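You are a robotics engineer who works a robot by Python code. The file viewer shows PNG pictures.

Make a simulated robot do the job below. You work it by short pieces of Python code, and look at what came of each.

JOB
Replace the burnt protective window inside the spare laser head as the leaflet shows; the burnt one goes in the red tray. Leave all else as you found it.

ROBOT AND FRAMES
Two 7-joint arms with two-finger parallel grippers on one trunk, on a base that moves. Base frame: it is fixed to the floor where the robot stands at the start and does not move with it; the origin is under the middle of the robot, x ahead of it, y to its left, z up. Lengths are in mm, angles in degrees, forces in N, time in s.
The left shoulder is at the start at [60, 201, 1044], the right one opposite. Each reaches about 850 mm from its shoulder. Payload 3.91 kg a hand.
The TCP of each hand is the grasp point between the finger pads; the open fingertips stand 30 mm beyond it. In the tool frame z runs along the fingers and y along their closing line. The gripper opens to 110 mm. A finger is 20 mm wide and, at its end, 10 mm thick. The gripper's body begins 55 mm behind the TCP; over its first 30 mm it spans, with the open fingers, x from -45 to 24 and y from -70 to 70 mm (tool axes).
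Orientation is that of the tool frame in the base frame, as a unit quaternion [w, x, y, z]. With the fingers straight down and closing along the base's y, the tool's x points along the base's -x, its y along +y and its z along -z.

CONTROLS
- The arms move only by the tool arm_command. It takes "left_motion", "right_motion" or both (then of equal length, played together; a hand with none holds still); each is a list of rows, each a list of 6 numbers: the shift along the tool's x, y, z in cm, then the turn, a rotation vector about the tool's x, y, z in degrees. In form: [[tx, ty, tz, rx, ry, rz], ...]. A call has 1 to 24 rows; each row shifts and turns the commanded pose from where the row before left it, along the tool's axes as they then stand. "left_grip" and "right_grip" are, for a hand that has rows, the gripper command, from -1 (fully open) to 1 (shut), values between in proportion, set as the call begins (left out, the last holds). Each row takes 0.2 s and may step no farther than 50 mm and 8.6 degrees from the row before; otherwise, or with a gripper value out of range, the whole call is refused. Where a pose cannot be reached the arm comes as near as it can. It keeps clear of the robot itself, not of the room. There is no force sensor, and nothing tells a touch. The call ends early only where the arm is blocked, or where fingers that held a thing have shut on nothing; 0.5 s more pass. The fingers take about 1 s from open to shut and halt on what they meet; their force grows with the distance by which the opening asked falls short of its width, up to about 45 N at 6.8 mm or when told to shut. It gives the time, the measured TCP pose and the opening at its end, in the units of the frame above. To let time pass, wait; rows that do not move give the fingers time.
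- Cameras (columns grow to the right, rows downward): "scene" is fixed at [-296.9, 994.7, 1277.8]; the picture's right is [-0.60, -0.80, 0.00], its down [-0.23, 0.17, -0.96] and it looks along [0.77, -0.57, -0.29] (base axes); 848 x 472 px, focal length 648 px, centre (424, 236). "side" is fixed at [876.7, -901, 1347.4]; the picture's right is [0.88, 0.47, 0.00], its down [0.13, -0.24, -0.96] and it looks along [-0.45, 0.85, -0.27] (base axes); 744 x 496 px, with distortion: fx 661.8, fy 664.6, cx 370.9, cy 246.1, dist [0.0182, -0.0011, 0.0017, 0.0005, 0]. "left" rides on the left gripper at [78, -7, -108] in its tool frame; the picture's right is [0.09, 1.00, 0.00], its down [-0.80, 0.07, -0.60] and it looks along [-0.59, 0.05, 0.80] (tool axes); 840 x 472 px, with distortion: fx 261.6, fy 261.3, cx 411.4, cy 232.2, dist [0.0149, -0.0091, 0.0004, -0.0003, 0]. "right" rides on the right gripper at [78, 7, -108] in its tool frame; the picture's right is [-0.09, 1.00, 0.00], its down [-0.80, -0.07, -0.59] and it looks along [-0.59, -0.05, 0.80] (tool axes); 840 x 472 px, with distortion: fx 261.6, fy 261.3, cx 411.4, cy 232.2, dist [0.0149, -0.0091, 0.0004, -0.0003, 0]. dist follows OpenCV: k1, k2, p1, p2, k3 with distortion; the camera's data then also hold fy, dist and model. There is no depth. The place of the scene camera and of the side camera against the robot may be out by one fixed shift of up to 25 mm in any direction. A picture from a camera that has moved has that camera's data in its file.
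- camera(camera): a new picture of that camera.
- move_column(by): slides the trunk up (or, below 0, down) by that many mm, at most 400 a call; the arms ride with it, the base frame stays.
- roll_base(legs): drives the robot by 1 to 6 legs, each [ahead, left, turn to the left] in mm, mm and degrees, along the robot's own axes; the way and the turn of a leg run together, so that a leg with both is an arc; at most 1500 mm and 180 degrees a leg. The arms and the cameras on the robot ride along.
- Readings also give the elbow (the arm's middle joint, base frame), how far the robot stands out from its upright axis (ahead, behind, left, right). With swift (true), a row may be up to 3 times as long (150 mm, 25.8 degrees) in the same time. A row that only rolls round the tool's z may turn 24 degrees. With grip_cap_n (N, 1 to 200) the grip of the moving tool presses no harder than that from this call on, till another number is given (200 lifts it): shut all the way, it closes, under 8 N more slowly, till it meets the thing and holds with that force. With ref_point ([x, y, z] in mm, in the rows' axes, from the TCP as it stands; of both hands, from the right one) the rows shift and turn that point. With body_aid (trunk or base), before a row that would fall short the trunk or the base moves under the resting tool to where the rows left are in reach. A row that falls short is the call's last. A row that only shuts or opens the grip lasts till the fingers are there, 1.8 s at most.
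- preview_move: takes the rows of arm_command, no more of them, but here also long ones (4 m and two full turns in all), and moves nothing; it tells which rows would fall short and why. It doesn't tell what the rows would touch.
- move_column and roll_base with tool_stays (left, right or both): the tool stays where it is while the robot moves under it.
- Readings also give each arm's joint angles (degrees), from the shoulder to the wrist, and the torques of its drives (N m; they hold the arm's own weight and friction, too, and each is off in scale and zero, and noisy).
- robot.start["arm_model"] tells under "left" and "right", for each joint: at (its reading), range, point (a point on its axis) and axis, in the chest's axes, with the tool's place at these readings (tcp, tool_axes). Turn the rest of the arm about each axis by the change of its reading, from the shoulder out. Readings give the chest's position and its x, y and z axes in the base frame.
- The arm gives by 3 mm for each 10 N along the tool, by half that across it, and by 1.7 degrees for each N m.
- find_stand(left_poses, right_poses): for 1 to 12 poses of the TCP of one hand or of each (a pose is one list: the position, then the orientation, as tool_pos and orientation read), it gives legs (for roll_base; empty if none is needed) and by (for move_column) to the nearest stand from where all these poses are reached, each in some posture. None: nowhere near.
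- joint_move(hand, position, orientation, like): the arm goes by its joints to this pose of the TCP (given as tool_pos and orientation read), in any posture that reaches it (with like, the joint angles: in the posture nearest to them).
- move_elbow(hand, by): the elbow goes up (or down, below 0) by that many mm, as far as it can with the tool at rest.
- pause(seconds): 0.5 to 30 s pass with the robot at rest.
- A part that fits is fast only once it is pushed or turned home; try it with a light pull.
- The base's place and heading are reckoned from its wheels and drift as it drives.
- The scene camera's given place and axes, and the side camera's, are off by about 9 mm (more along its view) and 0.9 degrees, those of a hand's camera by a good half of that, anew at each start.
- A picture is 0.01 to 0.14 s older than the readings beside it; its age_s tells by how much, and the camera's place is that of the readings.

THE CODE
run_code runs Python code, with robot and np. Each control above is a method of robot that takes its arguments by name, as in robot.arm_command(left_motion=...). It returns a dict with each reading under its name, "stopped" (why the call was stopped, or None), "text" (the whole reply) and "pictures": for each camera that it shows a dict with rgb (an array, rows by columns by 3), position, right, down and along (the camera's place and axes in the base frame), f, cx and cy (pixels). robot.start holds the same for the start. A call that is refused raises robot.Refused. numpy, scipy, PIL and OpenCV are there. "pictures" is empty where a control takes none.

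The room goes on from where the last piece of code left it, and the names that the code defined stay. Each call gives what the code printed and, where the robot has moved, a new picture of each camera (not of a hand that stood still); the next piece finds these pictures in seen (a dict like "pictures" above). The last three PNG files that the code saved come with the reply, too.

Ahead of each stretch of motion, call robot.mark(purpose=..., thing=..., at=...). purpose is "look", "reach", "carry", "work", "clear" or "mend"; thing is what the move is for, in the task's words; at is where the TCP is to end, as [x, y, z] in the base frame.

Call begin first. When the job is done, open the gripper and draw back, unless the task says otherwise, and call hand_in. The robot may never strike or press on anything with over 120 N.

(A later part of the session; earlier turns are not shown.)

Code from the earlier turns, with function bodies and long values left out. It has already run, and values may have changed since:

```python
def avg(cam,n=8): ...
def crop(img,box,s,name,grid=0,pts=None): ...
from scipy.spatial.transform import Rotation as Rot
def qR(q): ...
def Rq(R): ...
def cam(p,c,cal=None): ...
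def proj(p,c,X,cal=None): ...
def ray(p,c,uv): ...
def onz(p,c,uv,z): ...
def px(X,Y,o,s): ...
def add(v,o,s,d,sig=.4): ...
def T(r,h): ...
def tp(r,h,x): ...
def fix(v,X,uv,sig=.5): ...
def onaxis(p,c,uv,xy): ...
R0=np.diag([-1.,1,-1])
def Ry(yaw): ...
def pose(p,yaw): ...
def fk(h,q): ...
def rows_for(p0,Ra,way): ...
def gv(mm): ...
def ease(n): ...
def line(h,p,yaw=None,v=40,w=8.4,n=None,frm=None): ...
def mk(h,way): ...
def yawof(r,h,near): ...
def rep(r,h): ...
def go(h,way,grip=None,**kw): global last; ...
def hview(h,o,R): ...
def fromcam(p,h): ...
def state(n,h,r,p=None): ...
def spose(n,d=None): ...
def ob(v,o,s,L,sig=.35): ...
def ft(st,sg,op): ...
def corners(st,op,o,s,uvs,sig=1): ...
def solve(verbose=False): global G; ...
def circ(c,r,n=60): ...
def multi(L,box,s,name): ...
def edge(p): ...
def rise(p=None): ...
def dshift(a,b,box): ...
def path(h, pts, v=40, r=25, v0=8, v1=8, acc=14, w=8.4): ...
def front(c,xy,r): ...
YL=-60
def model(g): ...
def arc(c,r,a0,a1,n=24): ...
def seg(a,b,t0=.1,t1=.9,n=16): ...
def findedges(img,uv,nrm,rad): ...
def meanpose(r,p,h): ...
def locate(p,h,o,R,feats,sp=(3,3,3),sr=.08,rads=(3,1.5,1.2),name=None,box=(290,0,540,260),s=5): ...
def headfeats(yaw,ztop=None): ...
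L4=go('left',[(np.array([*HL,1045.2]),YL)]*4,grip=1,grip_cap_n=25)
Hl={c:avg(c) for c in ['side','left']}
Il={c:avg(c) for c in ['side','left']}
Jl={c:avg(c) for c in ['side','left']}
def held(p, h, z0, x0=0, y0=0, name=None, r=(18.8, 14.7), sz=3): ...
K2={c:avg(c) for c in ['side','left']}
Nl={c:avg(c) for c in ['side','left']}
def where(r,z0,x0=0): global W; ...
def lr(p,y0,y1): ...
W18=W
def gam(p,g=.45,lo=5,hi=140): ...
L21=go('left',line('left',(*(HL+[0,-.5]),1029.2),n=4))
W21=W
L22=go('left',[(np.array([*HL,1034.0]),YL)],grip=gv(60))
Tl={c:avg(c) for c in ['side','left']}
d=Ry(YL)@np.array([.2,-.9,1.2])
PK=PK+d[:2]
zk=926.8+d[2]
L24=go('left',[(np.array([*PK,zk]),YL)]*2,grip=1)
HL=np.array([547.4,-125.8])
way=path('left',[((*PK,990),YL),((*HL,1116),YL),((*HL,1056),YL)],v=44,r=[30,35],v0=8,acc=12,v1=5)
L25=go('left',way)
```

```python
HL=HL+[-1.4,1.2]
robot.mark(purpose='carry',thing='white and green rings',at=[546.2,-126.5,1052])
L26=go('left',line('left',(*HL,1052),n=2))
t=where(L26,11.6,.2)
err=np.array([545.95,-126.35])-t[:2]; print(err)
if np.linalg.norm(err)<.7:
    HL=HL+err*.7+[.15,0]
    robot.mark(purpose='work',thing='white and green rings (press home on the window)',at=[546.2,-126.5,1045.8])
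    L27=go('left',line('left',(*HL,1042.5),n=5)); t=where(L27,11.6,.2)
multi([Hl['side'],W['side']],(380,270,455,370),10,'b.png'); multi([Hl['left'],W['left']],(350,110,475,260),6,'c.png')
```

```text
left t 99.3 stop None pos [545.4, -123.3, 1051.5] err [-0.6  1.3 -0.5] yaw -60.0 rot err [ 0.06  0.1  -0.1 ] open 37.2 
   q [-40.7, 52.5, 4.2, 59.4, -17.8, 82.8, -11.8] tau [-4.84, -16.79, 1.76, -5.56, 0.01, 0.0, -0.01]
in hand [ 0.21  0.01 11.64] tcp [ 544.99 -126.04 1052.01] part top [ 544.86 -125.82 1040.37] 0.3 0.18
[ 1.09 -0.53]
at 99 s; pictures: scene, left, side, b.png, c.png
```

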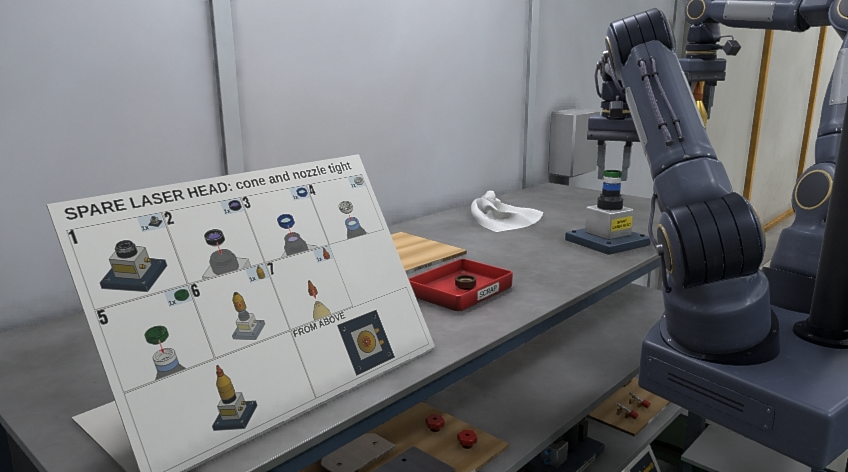

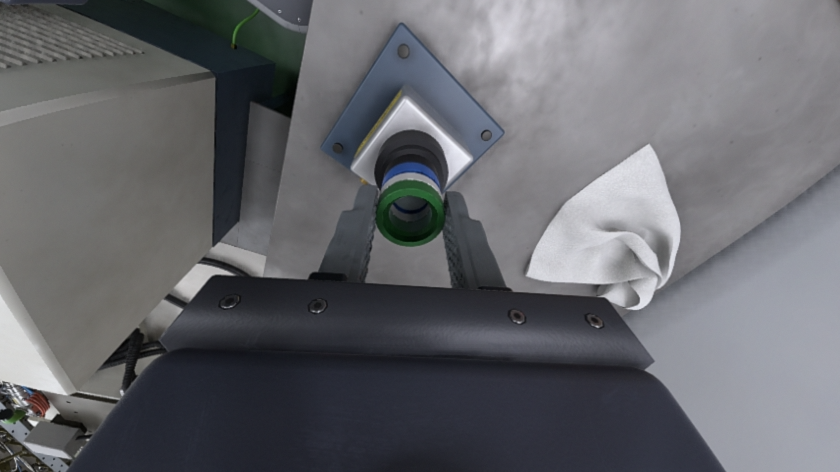

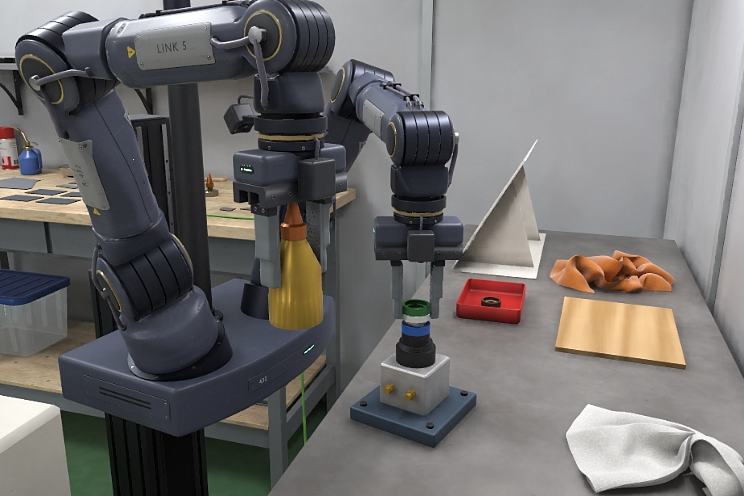

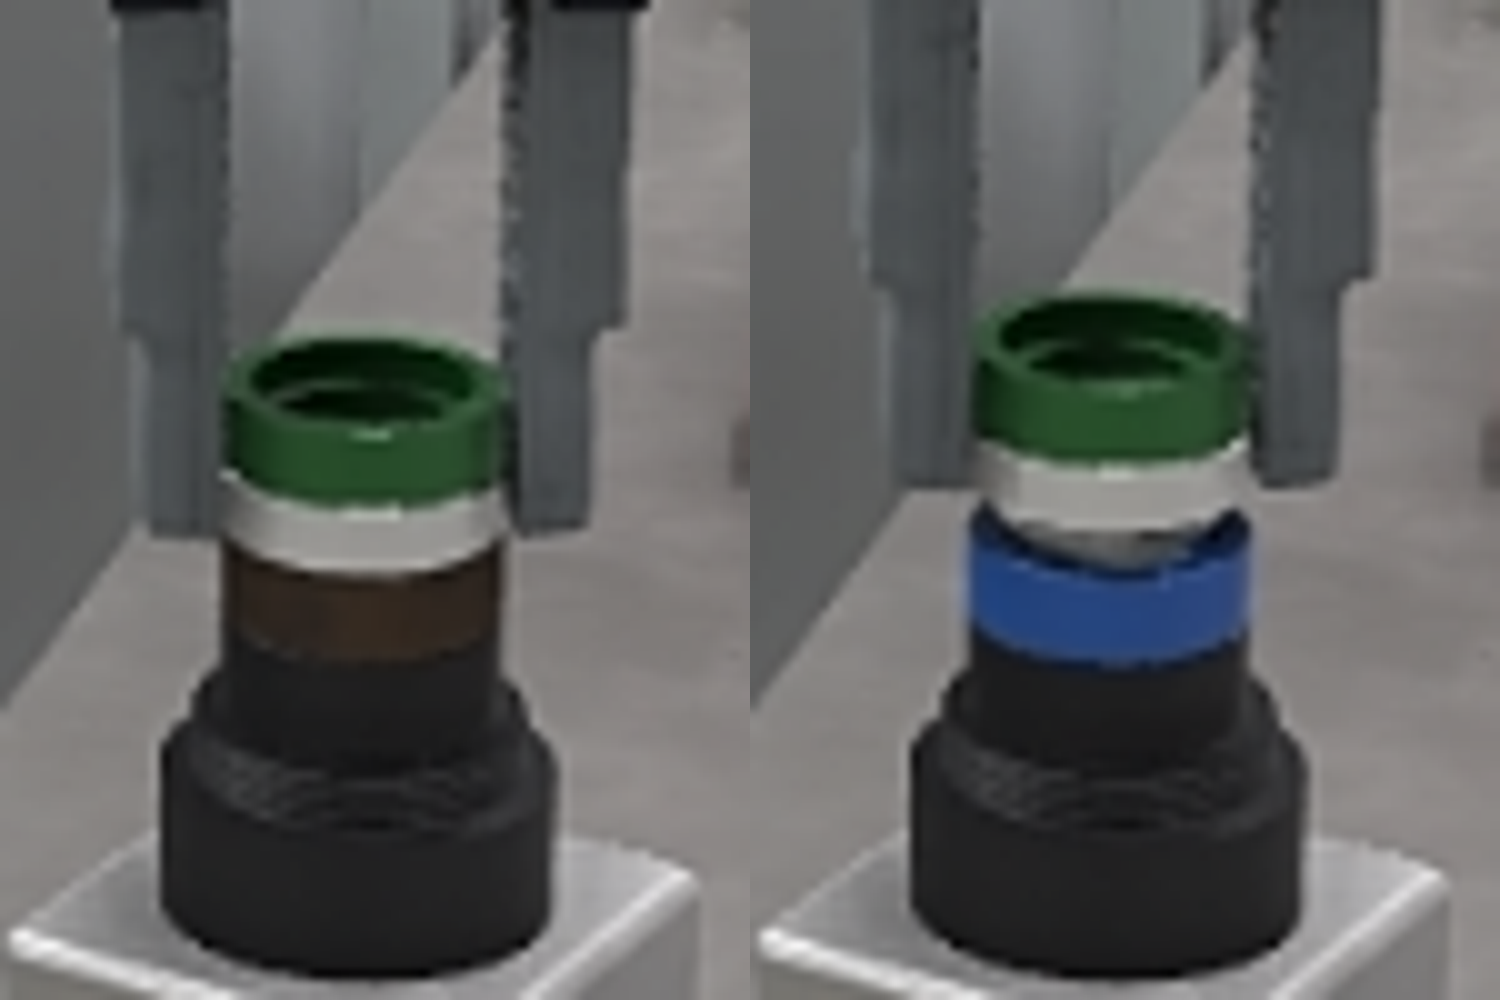

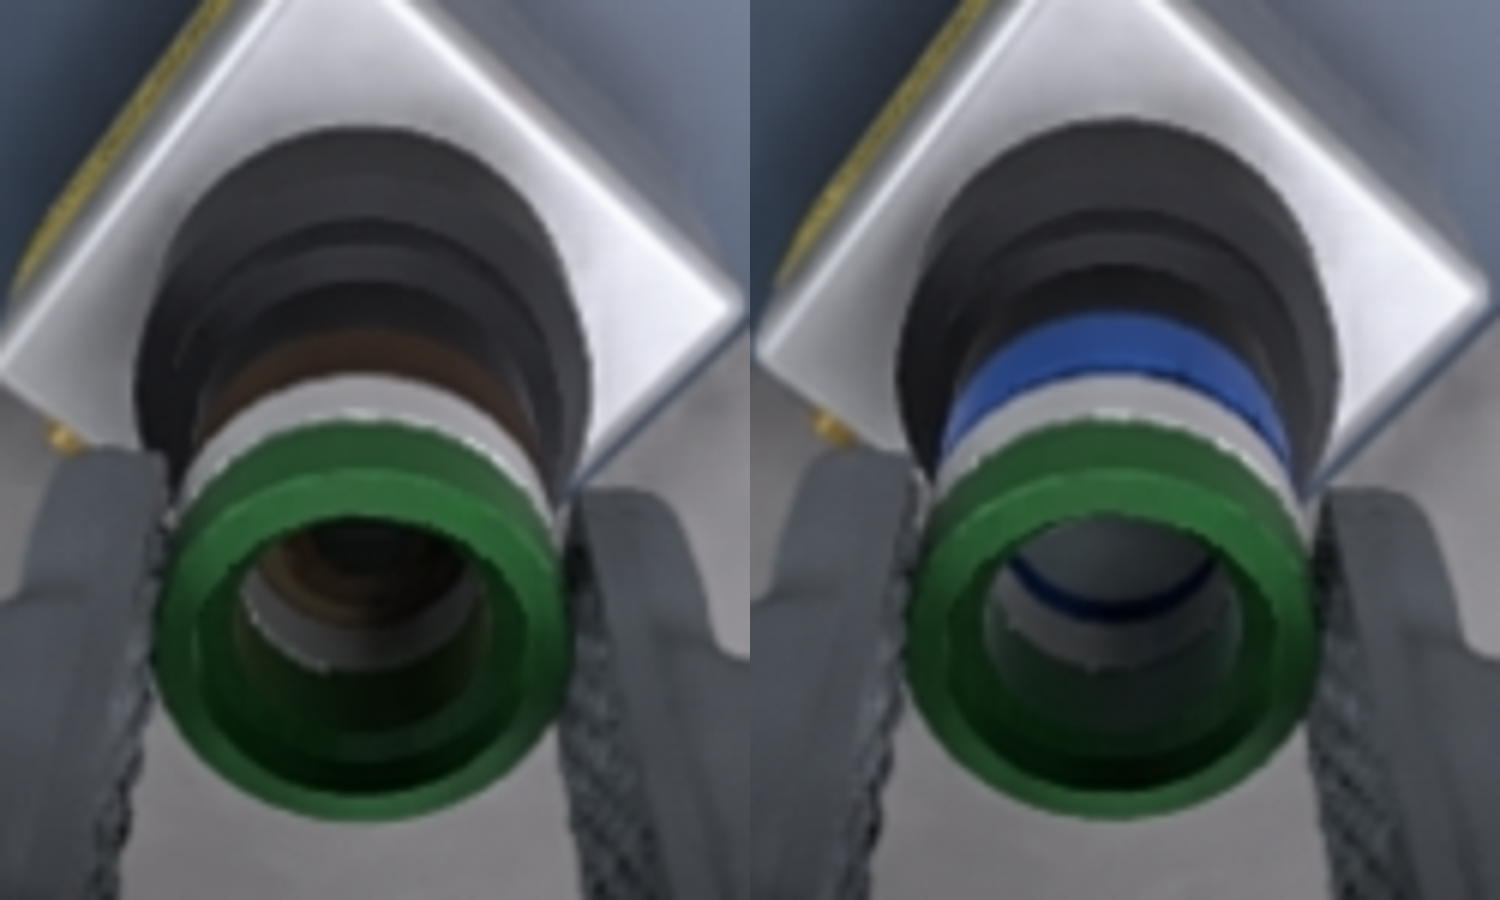

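```python
HL=HL+[1.15,-.55]
robot.mark(purpose='work',thing='white and green rings (press home on the window)',at=[546.2,-126.5,1045.8])
L27=go('left',[(np.array([*HL,z]),YL) for z in (1051.7,1050.7,1049,1047,1045,1043.5)]); t=where(L27,11.6,.2)
multi([Hl['side'],W['side']],(380,270,455,370),10,'b.png'); multi([Hl['left'],W['left']],(350,110,475,260),6,'c.png')
```

```text
left t 100.7 stop None pos [547.5, -126.7, 1050.2] err [ 0.35 -1.55  6.7 ] yaw -60 rot err [ 0.14 -0.21  0.1 ] open 37.6 
   q [-40.7, 52.8, 4.1, 59.4, -18.0, 82.3, -11.8] tau [-3.23, -9.94, 0.78, -2.73, 0.04, -0.47, 0.02]
in hand [-1.13  0.01 13.07] tcp [ 546.57 -125.92 1049.91] part top [ 547.13 -126.84 1036.84] 0.35 0.17
at 101 s; pictures: scene, side, b.png, c.png
```

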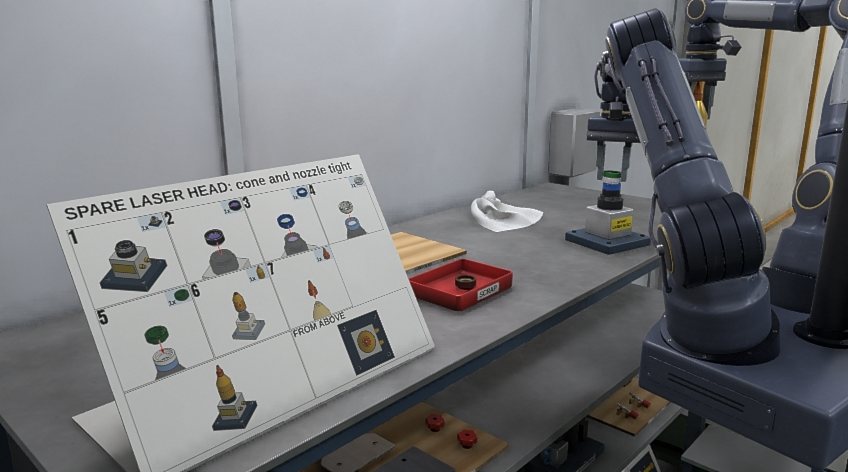

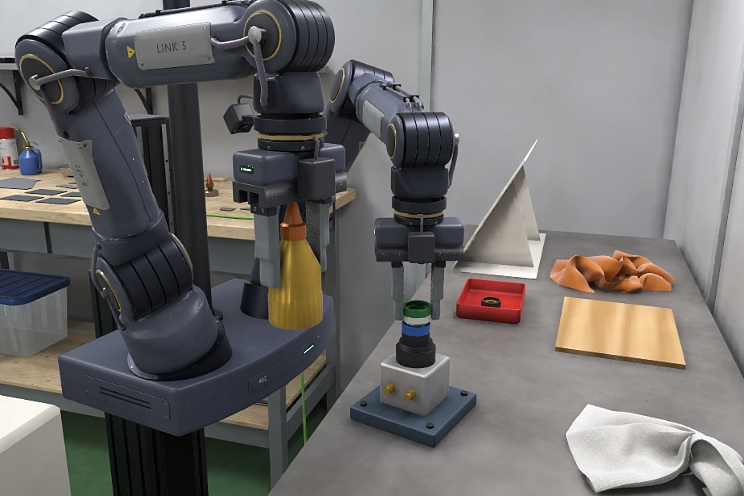

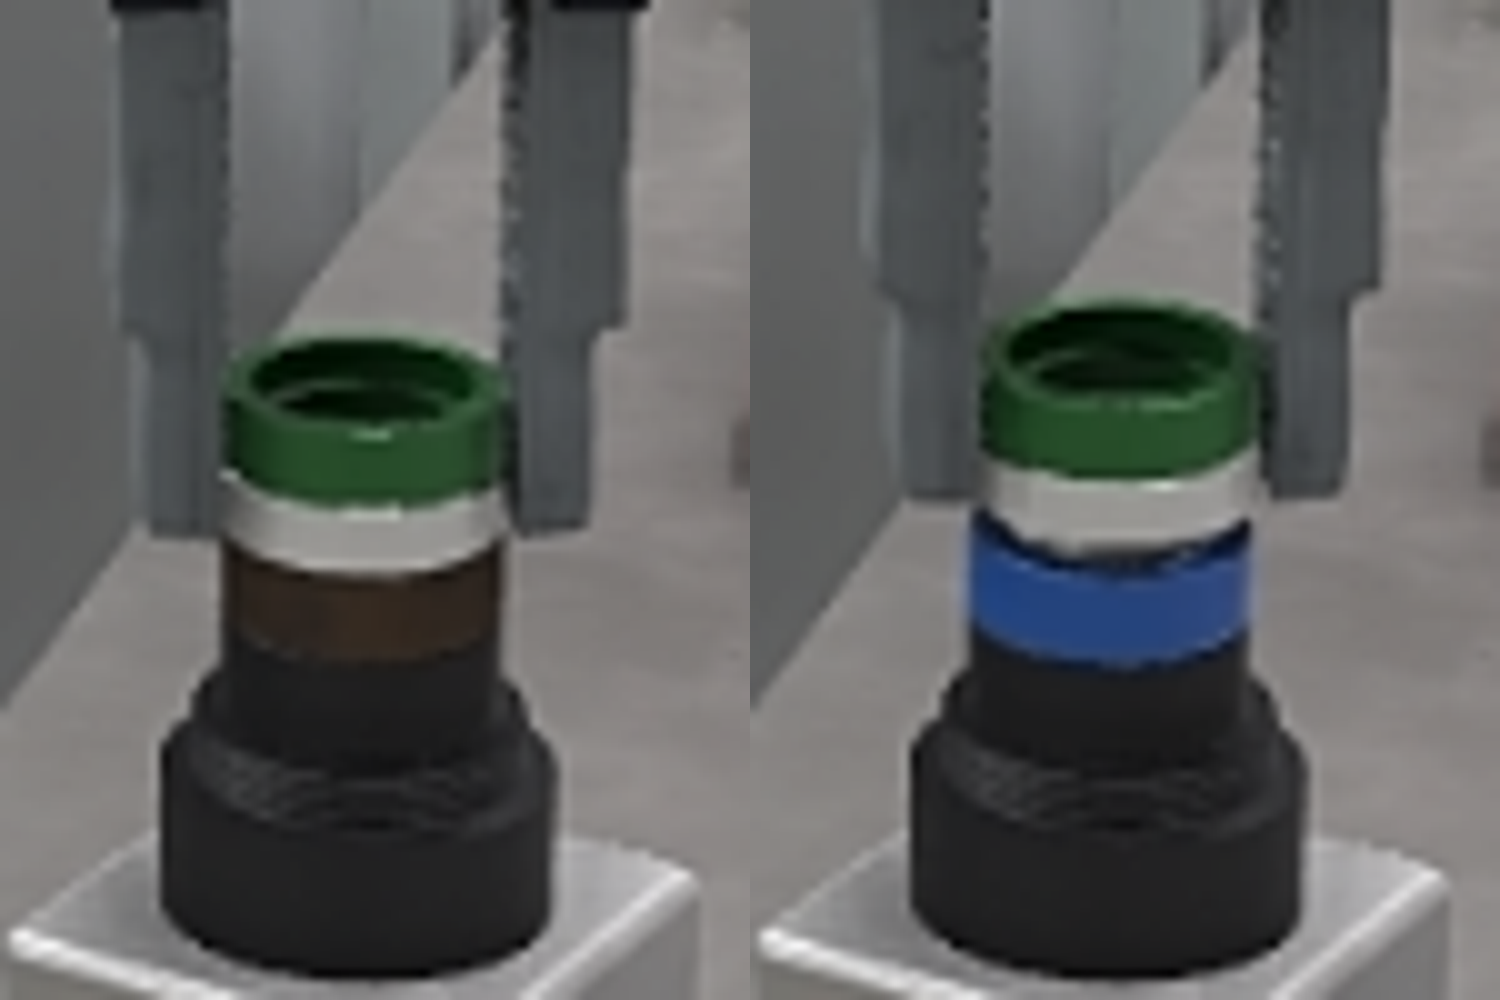

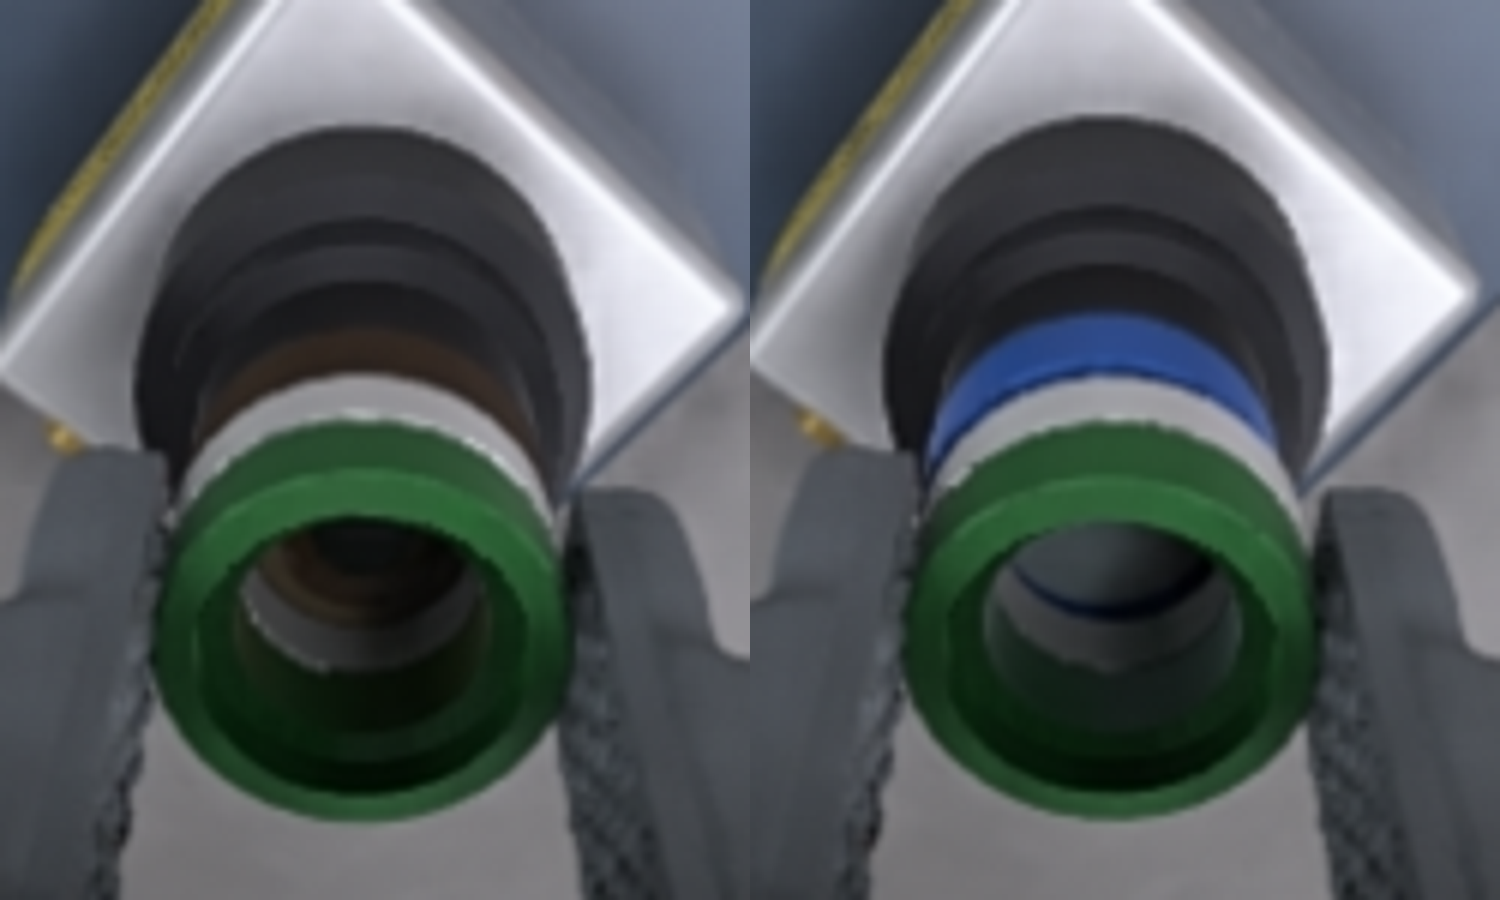

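```python
robot.mark(purpose='mend',thing='white and green rings',at=[546,-126.7,1049])
H0=HL.copy(); HL=HL+[-.6,-.9]
L28=go('left',[(np.array([*H0,1047.5]),YL),(np.array([*((H0+HL)/2),1049]),YL),(np.array([*HL,1049]),YL)]); t=where(L28,11.6,.2)
multi([Hl['side'],W['side']],(380,270,455,370),10,'b.png'); multi([Hl['left'],W['left']],(350,110,475,260),6,'c.png')
```

```text
left t 101.8 stop None pos [547.5, -124.4, 1050.8] err [0.95 1.65 1.8 ] yaw -60 rot err [ 0.06  0.1  -0.  ] open 37.4 
   q [-40.7, 52.9, 4.2, 59.3, -17.8, 82.6, -11.8] tau [-4.81, -15.94, 2.03, -5.84, 0.08, 0.08, 0.0]
in hand [-2.11  0.1  13.97] tcp [ 545.57 -126.75 1049.25] part top [ 546.64 -128.46 1035.27] 0.48 0.18
at 102 s; pictures: scene, side, b.png, c.png
```

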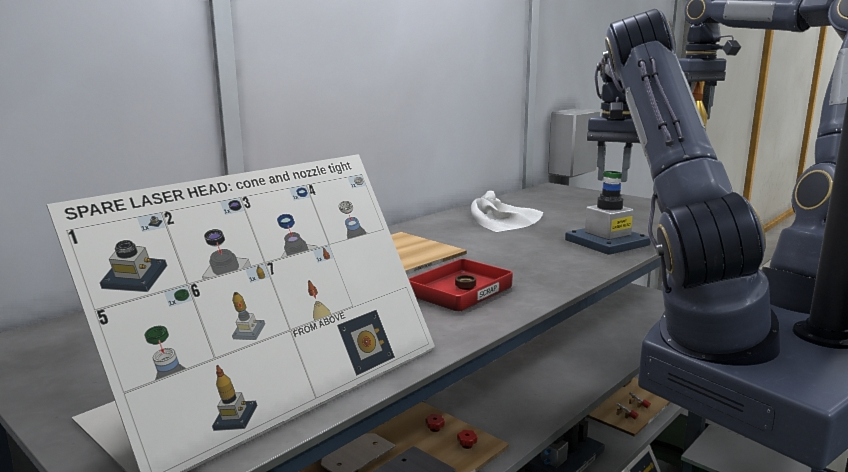

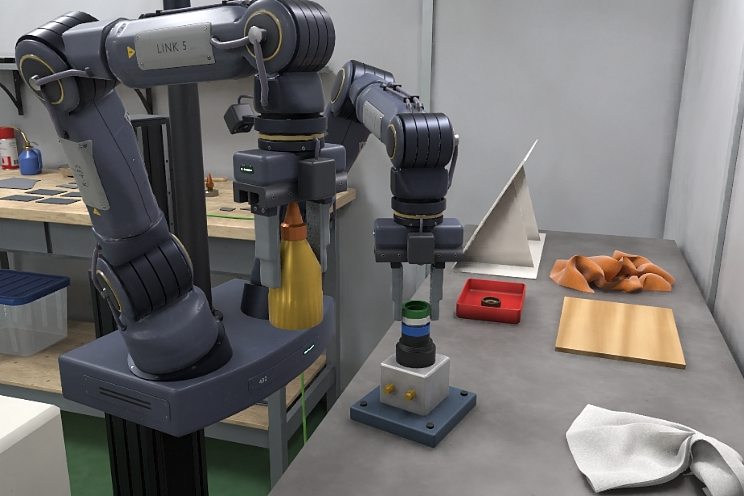

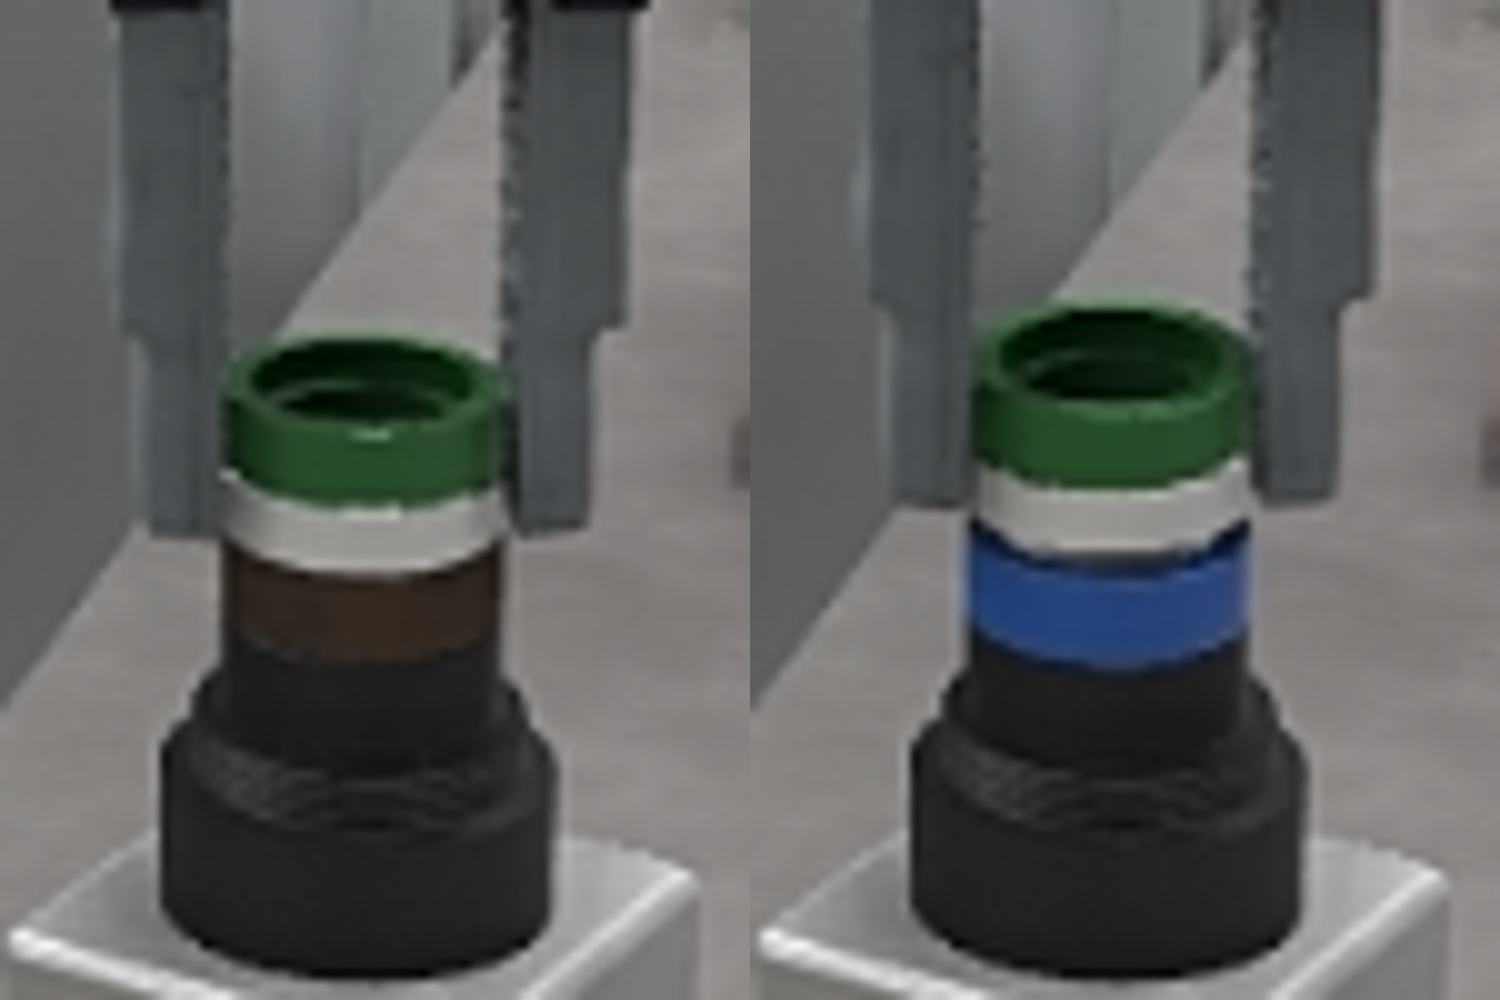

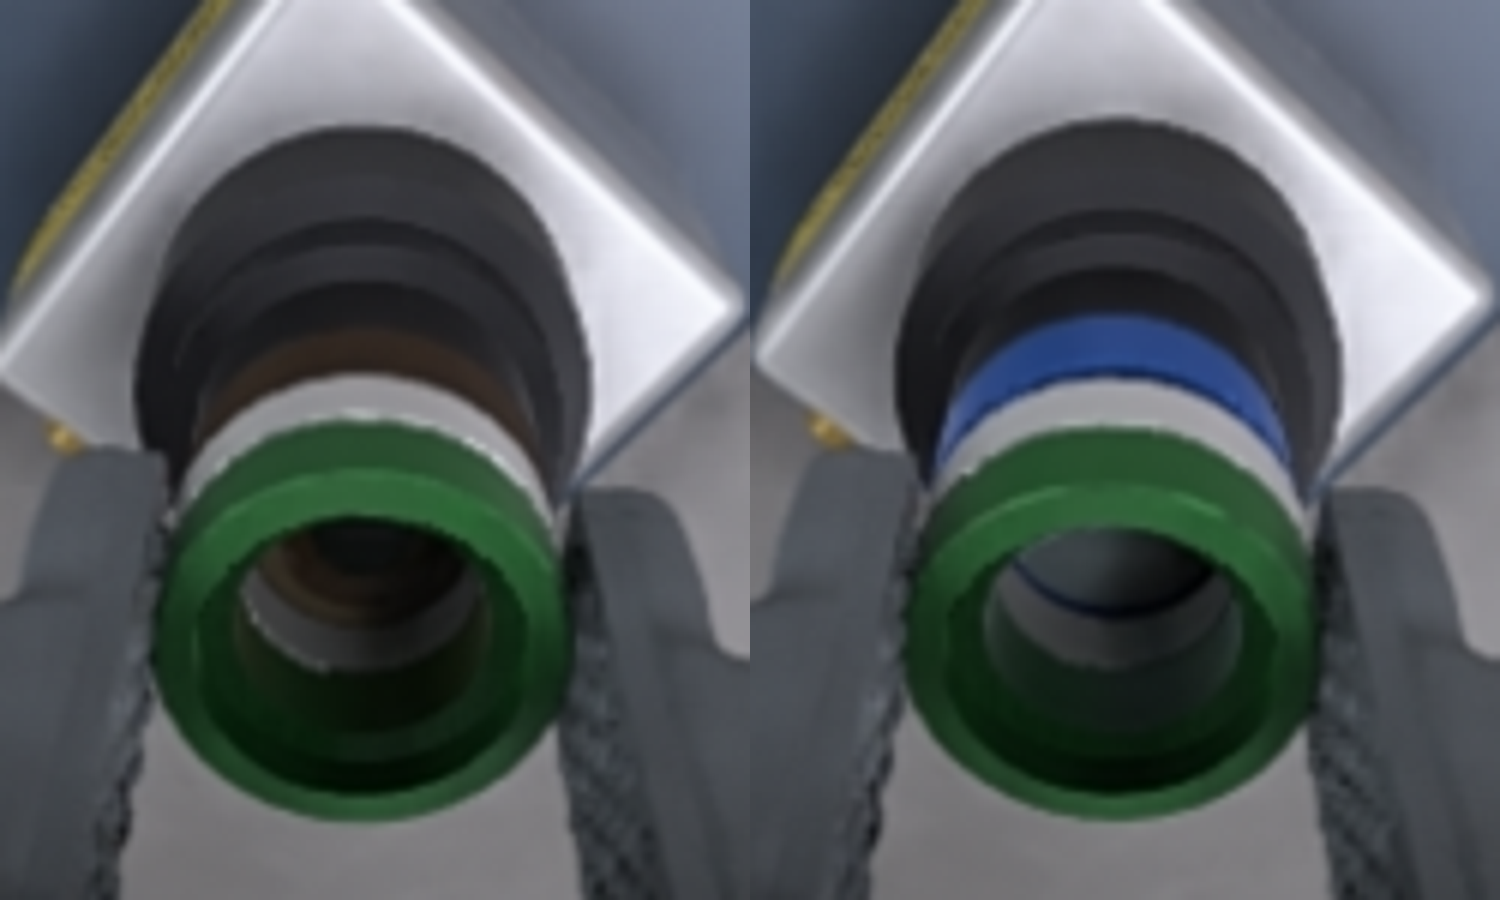

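```python
def held5(p,c0=(0,0,11.5),tilt=0,name=None,rb=11.8):
    c=np.array([0,0,0.]); f=[arc(c,18.8,-55,55,30),arc(c,18.8,135,225,24),arc(c,14.7,0,350,48),arc(c-[0,0,19.8],18.8,135,225,30),arc(c-[0,0,10],18.8,135,225,24),arc(c-[0,0,24.3],rb,-45,45,20)]
    R=Rot.from_euler('y',-tilt,degrees=True).as_matrix()@R0; o=-R@np.array(c0)
    o,R,rms=locate(p,'left',o,R,f,sp=(3,3,3),sr=3,rads=(1.5,1.2,1),name=name,box=(350,150,475,275),s=8)
    return R.T@(c-o),R.T@(c-[0,0,24.3]-o),np.degrees(R.T@[0,0,-1.])[:2],round(rms,2)
for p in (Hl,Il): print(held5(p['left'],(.4,0,11)))
print(held5(W['left'],(-.5,0,11.7),3.8,'a.png')); print(held5(W['left'],(-.5,0,11.7),2))
o,R,_=locate(W['left'],'left',*meanpose(L28,W['left'],'left'),headfeats(YL)); print(o+R@held5(W['left'],(-.5,0,11.7),3.8)[1])
o,R,_=locate(Hl['left'],'left',*meanpose(L4,Hl['left'],'left'),headfeats(YL)); print(o+R@held5(Hl['left'],(.4,0,11))[1])
```

```text
(array([-0.25,  0.11, 12.14]), array([-0.67,  0.09, 36.43]), array([-1.  , -0.04]), np.float64(0.13))
(array([-0.34,  0.11, 12.33]), array([-0.77,  0.24, 36.63]), array([-1.03,  0.29]), np.float64(0.1))
(array([-1.37, -0.09, 12.94]), array([-0.52,  0.48, 37.21]), array([2.02, 1.35]), np.float64(0.23))
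(array([-1.37, -0.1 , 12.93]), array([-0.52,  0.47, 37.21]), array([2.02, 1.33]), np.float64(0.24))
[ 546.06 -126.79 1012.04]
[ 546.35 -127.01 1008.64]
at 102 s; pictures: a.png
```

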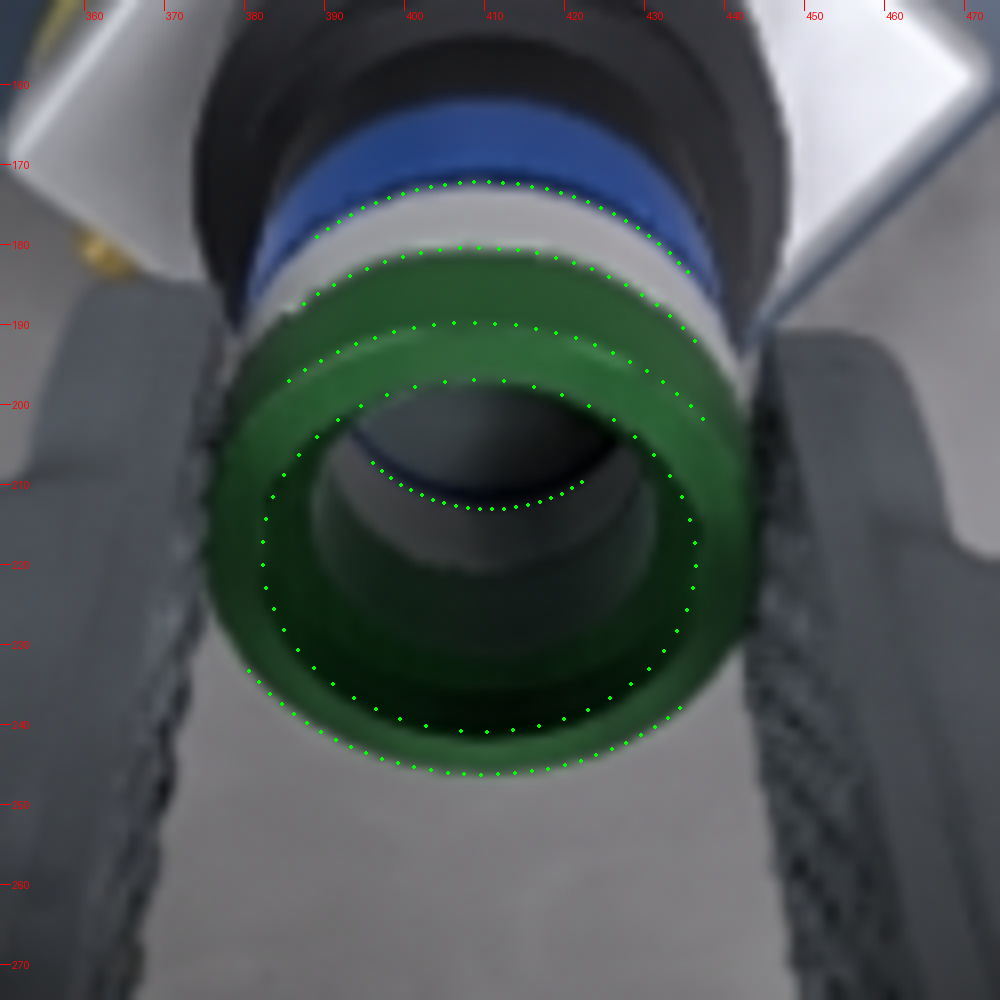

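```python
HL=HL+[.4,-.55]
robot.mark(purpose='mend',thing='white and green rings',at=[546,-127.2,1047.5])
L29=go('left',[(np.array([*HL,z]),YL) for z in (1049,1048.3,1047.3)]); t=where(L29,11.6,.2); print(held5(W['left'],(-.5,0,11.7),3))
multi([Hl['side'],W['side']],(380,270,455,370),10,'b.png')
```

```text
left t 102.6 stop None pos [546.8, -124.9, 1047.6] err [-0.15  1.7   0.3 ] yaw -60 rot err [-0.1   0.06 -0.  ] open 37.4 
   q [-40.6, 52.9, 4.2, 59.5, -17.9, 82.3, -11.8] tau [-4.82, -16.76, 1.77, -5.59, 0.01, -0.09, -0.01]
in hand [-2.08  0.1  13.93] tcp [ 545.78 -127.47 1048.07] part top [ 546.86 -129.16 1034.13] 0.49 0.19
(array([-1.33, -0.06, 12.88]), array([-0.48,  0.46, 37.16]), array([2.01, 1.23]), np.float64(0.24))
at 103 s; pictures: scene, side, b.png
```

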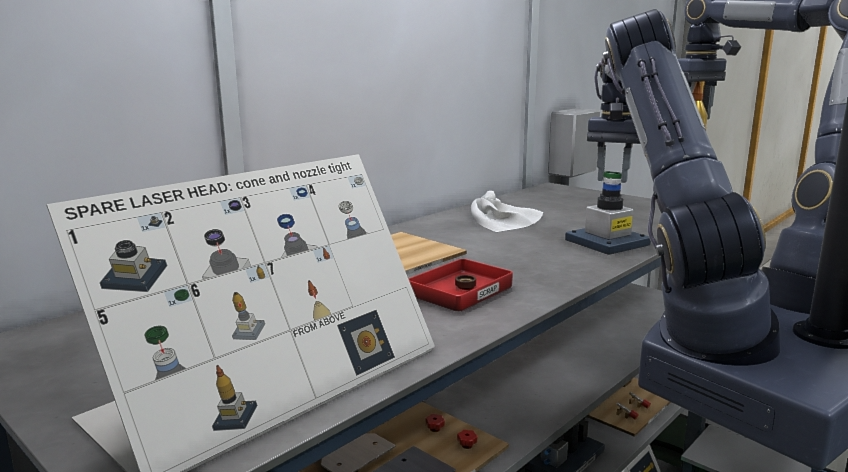

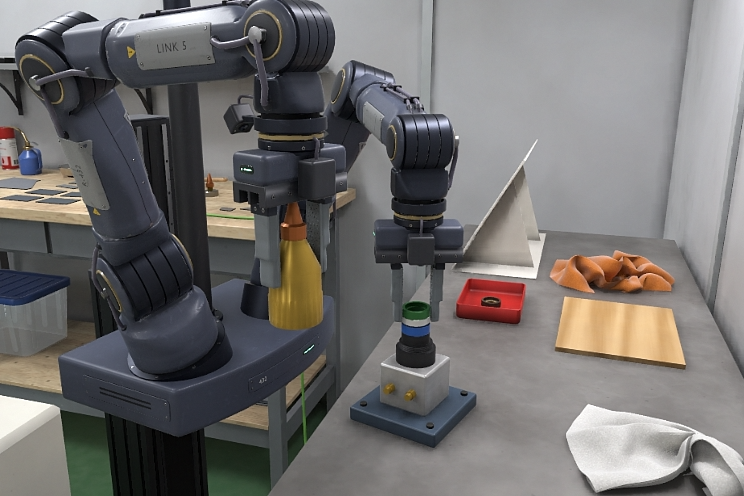

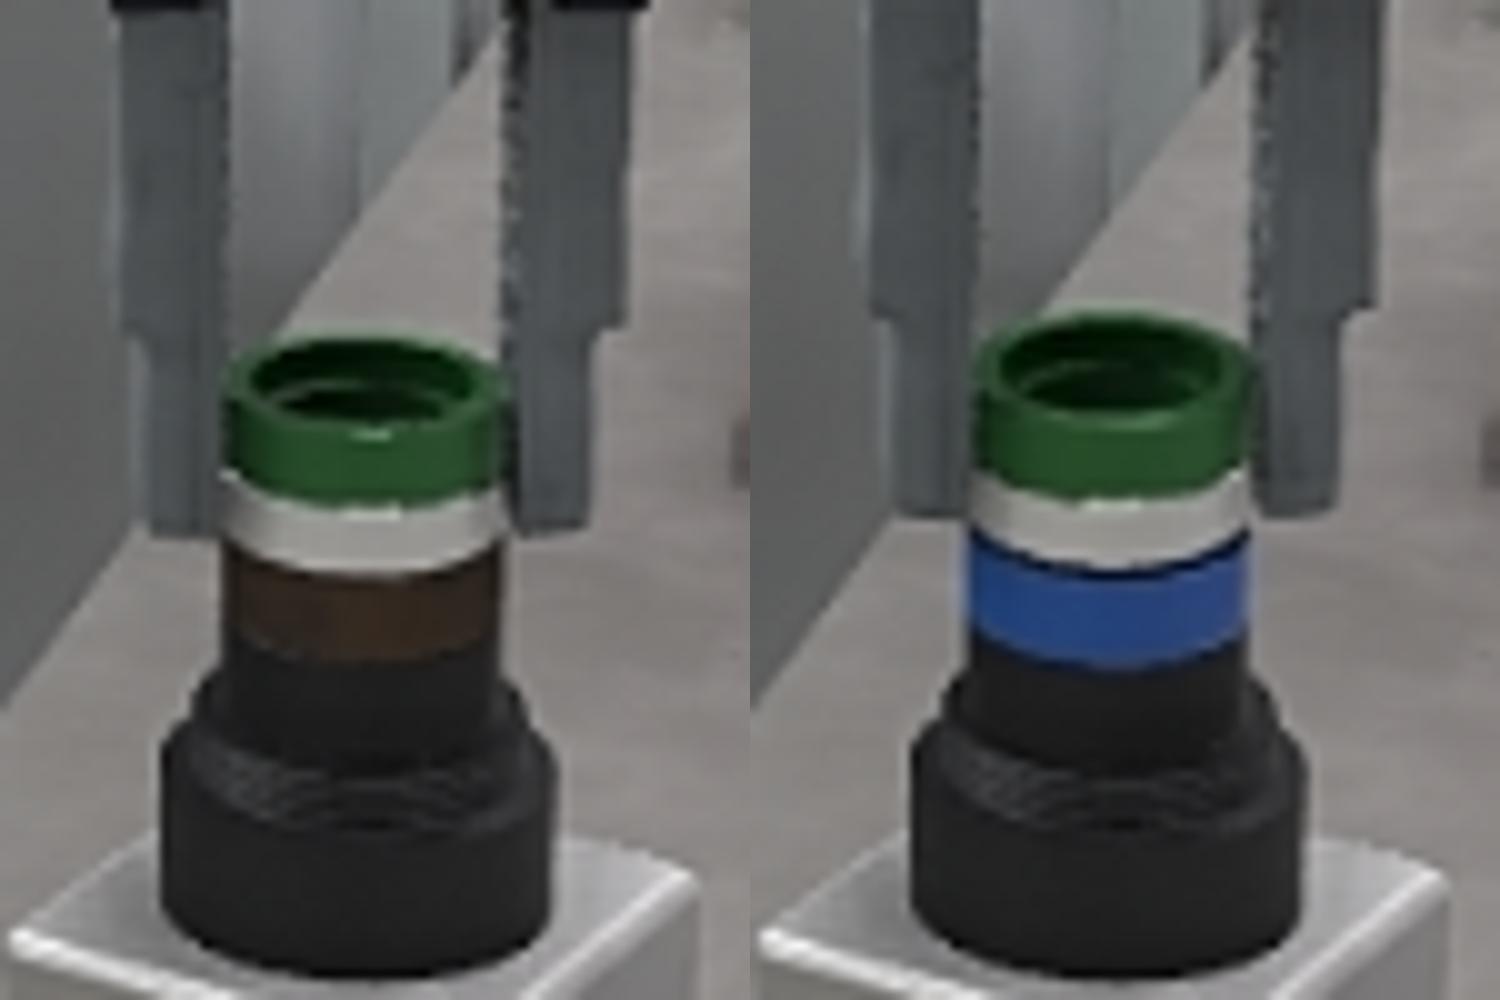

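```python
HL=HL+[.2,.6]
robot.mark(purpose='work',thing='white and green rings (press home on the window)',at=[546,-126.7,1045.7])
L30=go('left',line('left',(*HL,1041.3),n=4)); t=where(L30,11.6,.2); print(held5(W['left'],(-.3,0,11.7),1))
multi([Hl['side'],W['side']],(380,270,455,370),10,'b.png'); multi([Hl['left'],W['left']],(350,110,475,260),6,'c.png')
```

```text
left t 103.6 stop None pos [547.0, -125.6, 1045.9] err [-0.15  0.4   4.6 ] yaw -60.0 rot err [-0.2   0.11 -0.1 ] open 37.4 
   q [-40.5, 52.9, 4.3, 60.0, -17.8, 81.6, -11.8] tau [-3.64, -12.99, 1.28, -3.47, -0.08, 0.0, 0.03]
in hand [-0.32  0.04 11.54] tcp [ 545.93 -127.29 1045.25] part top [ 546.07 -127.55 1033.71] 0.32 0.15
(array([-0.47, -0.01, 11.78]), array([-0.45,  0.26, 36.08]), array([0.06, 0.64]), np.float64(0.17))
at 104 s; pictures: scene, side, b.png, c.png
```

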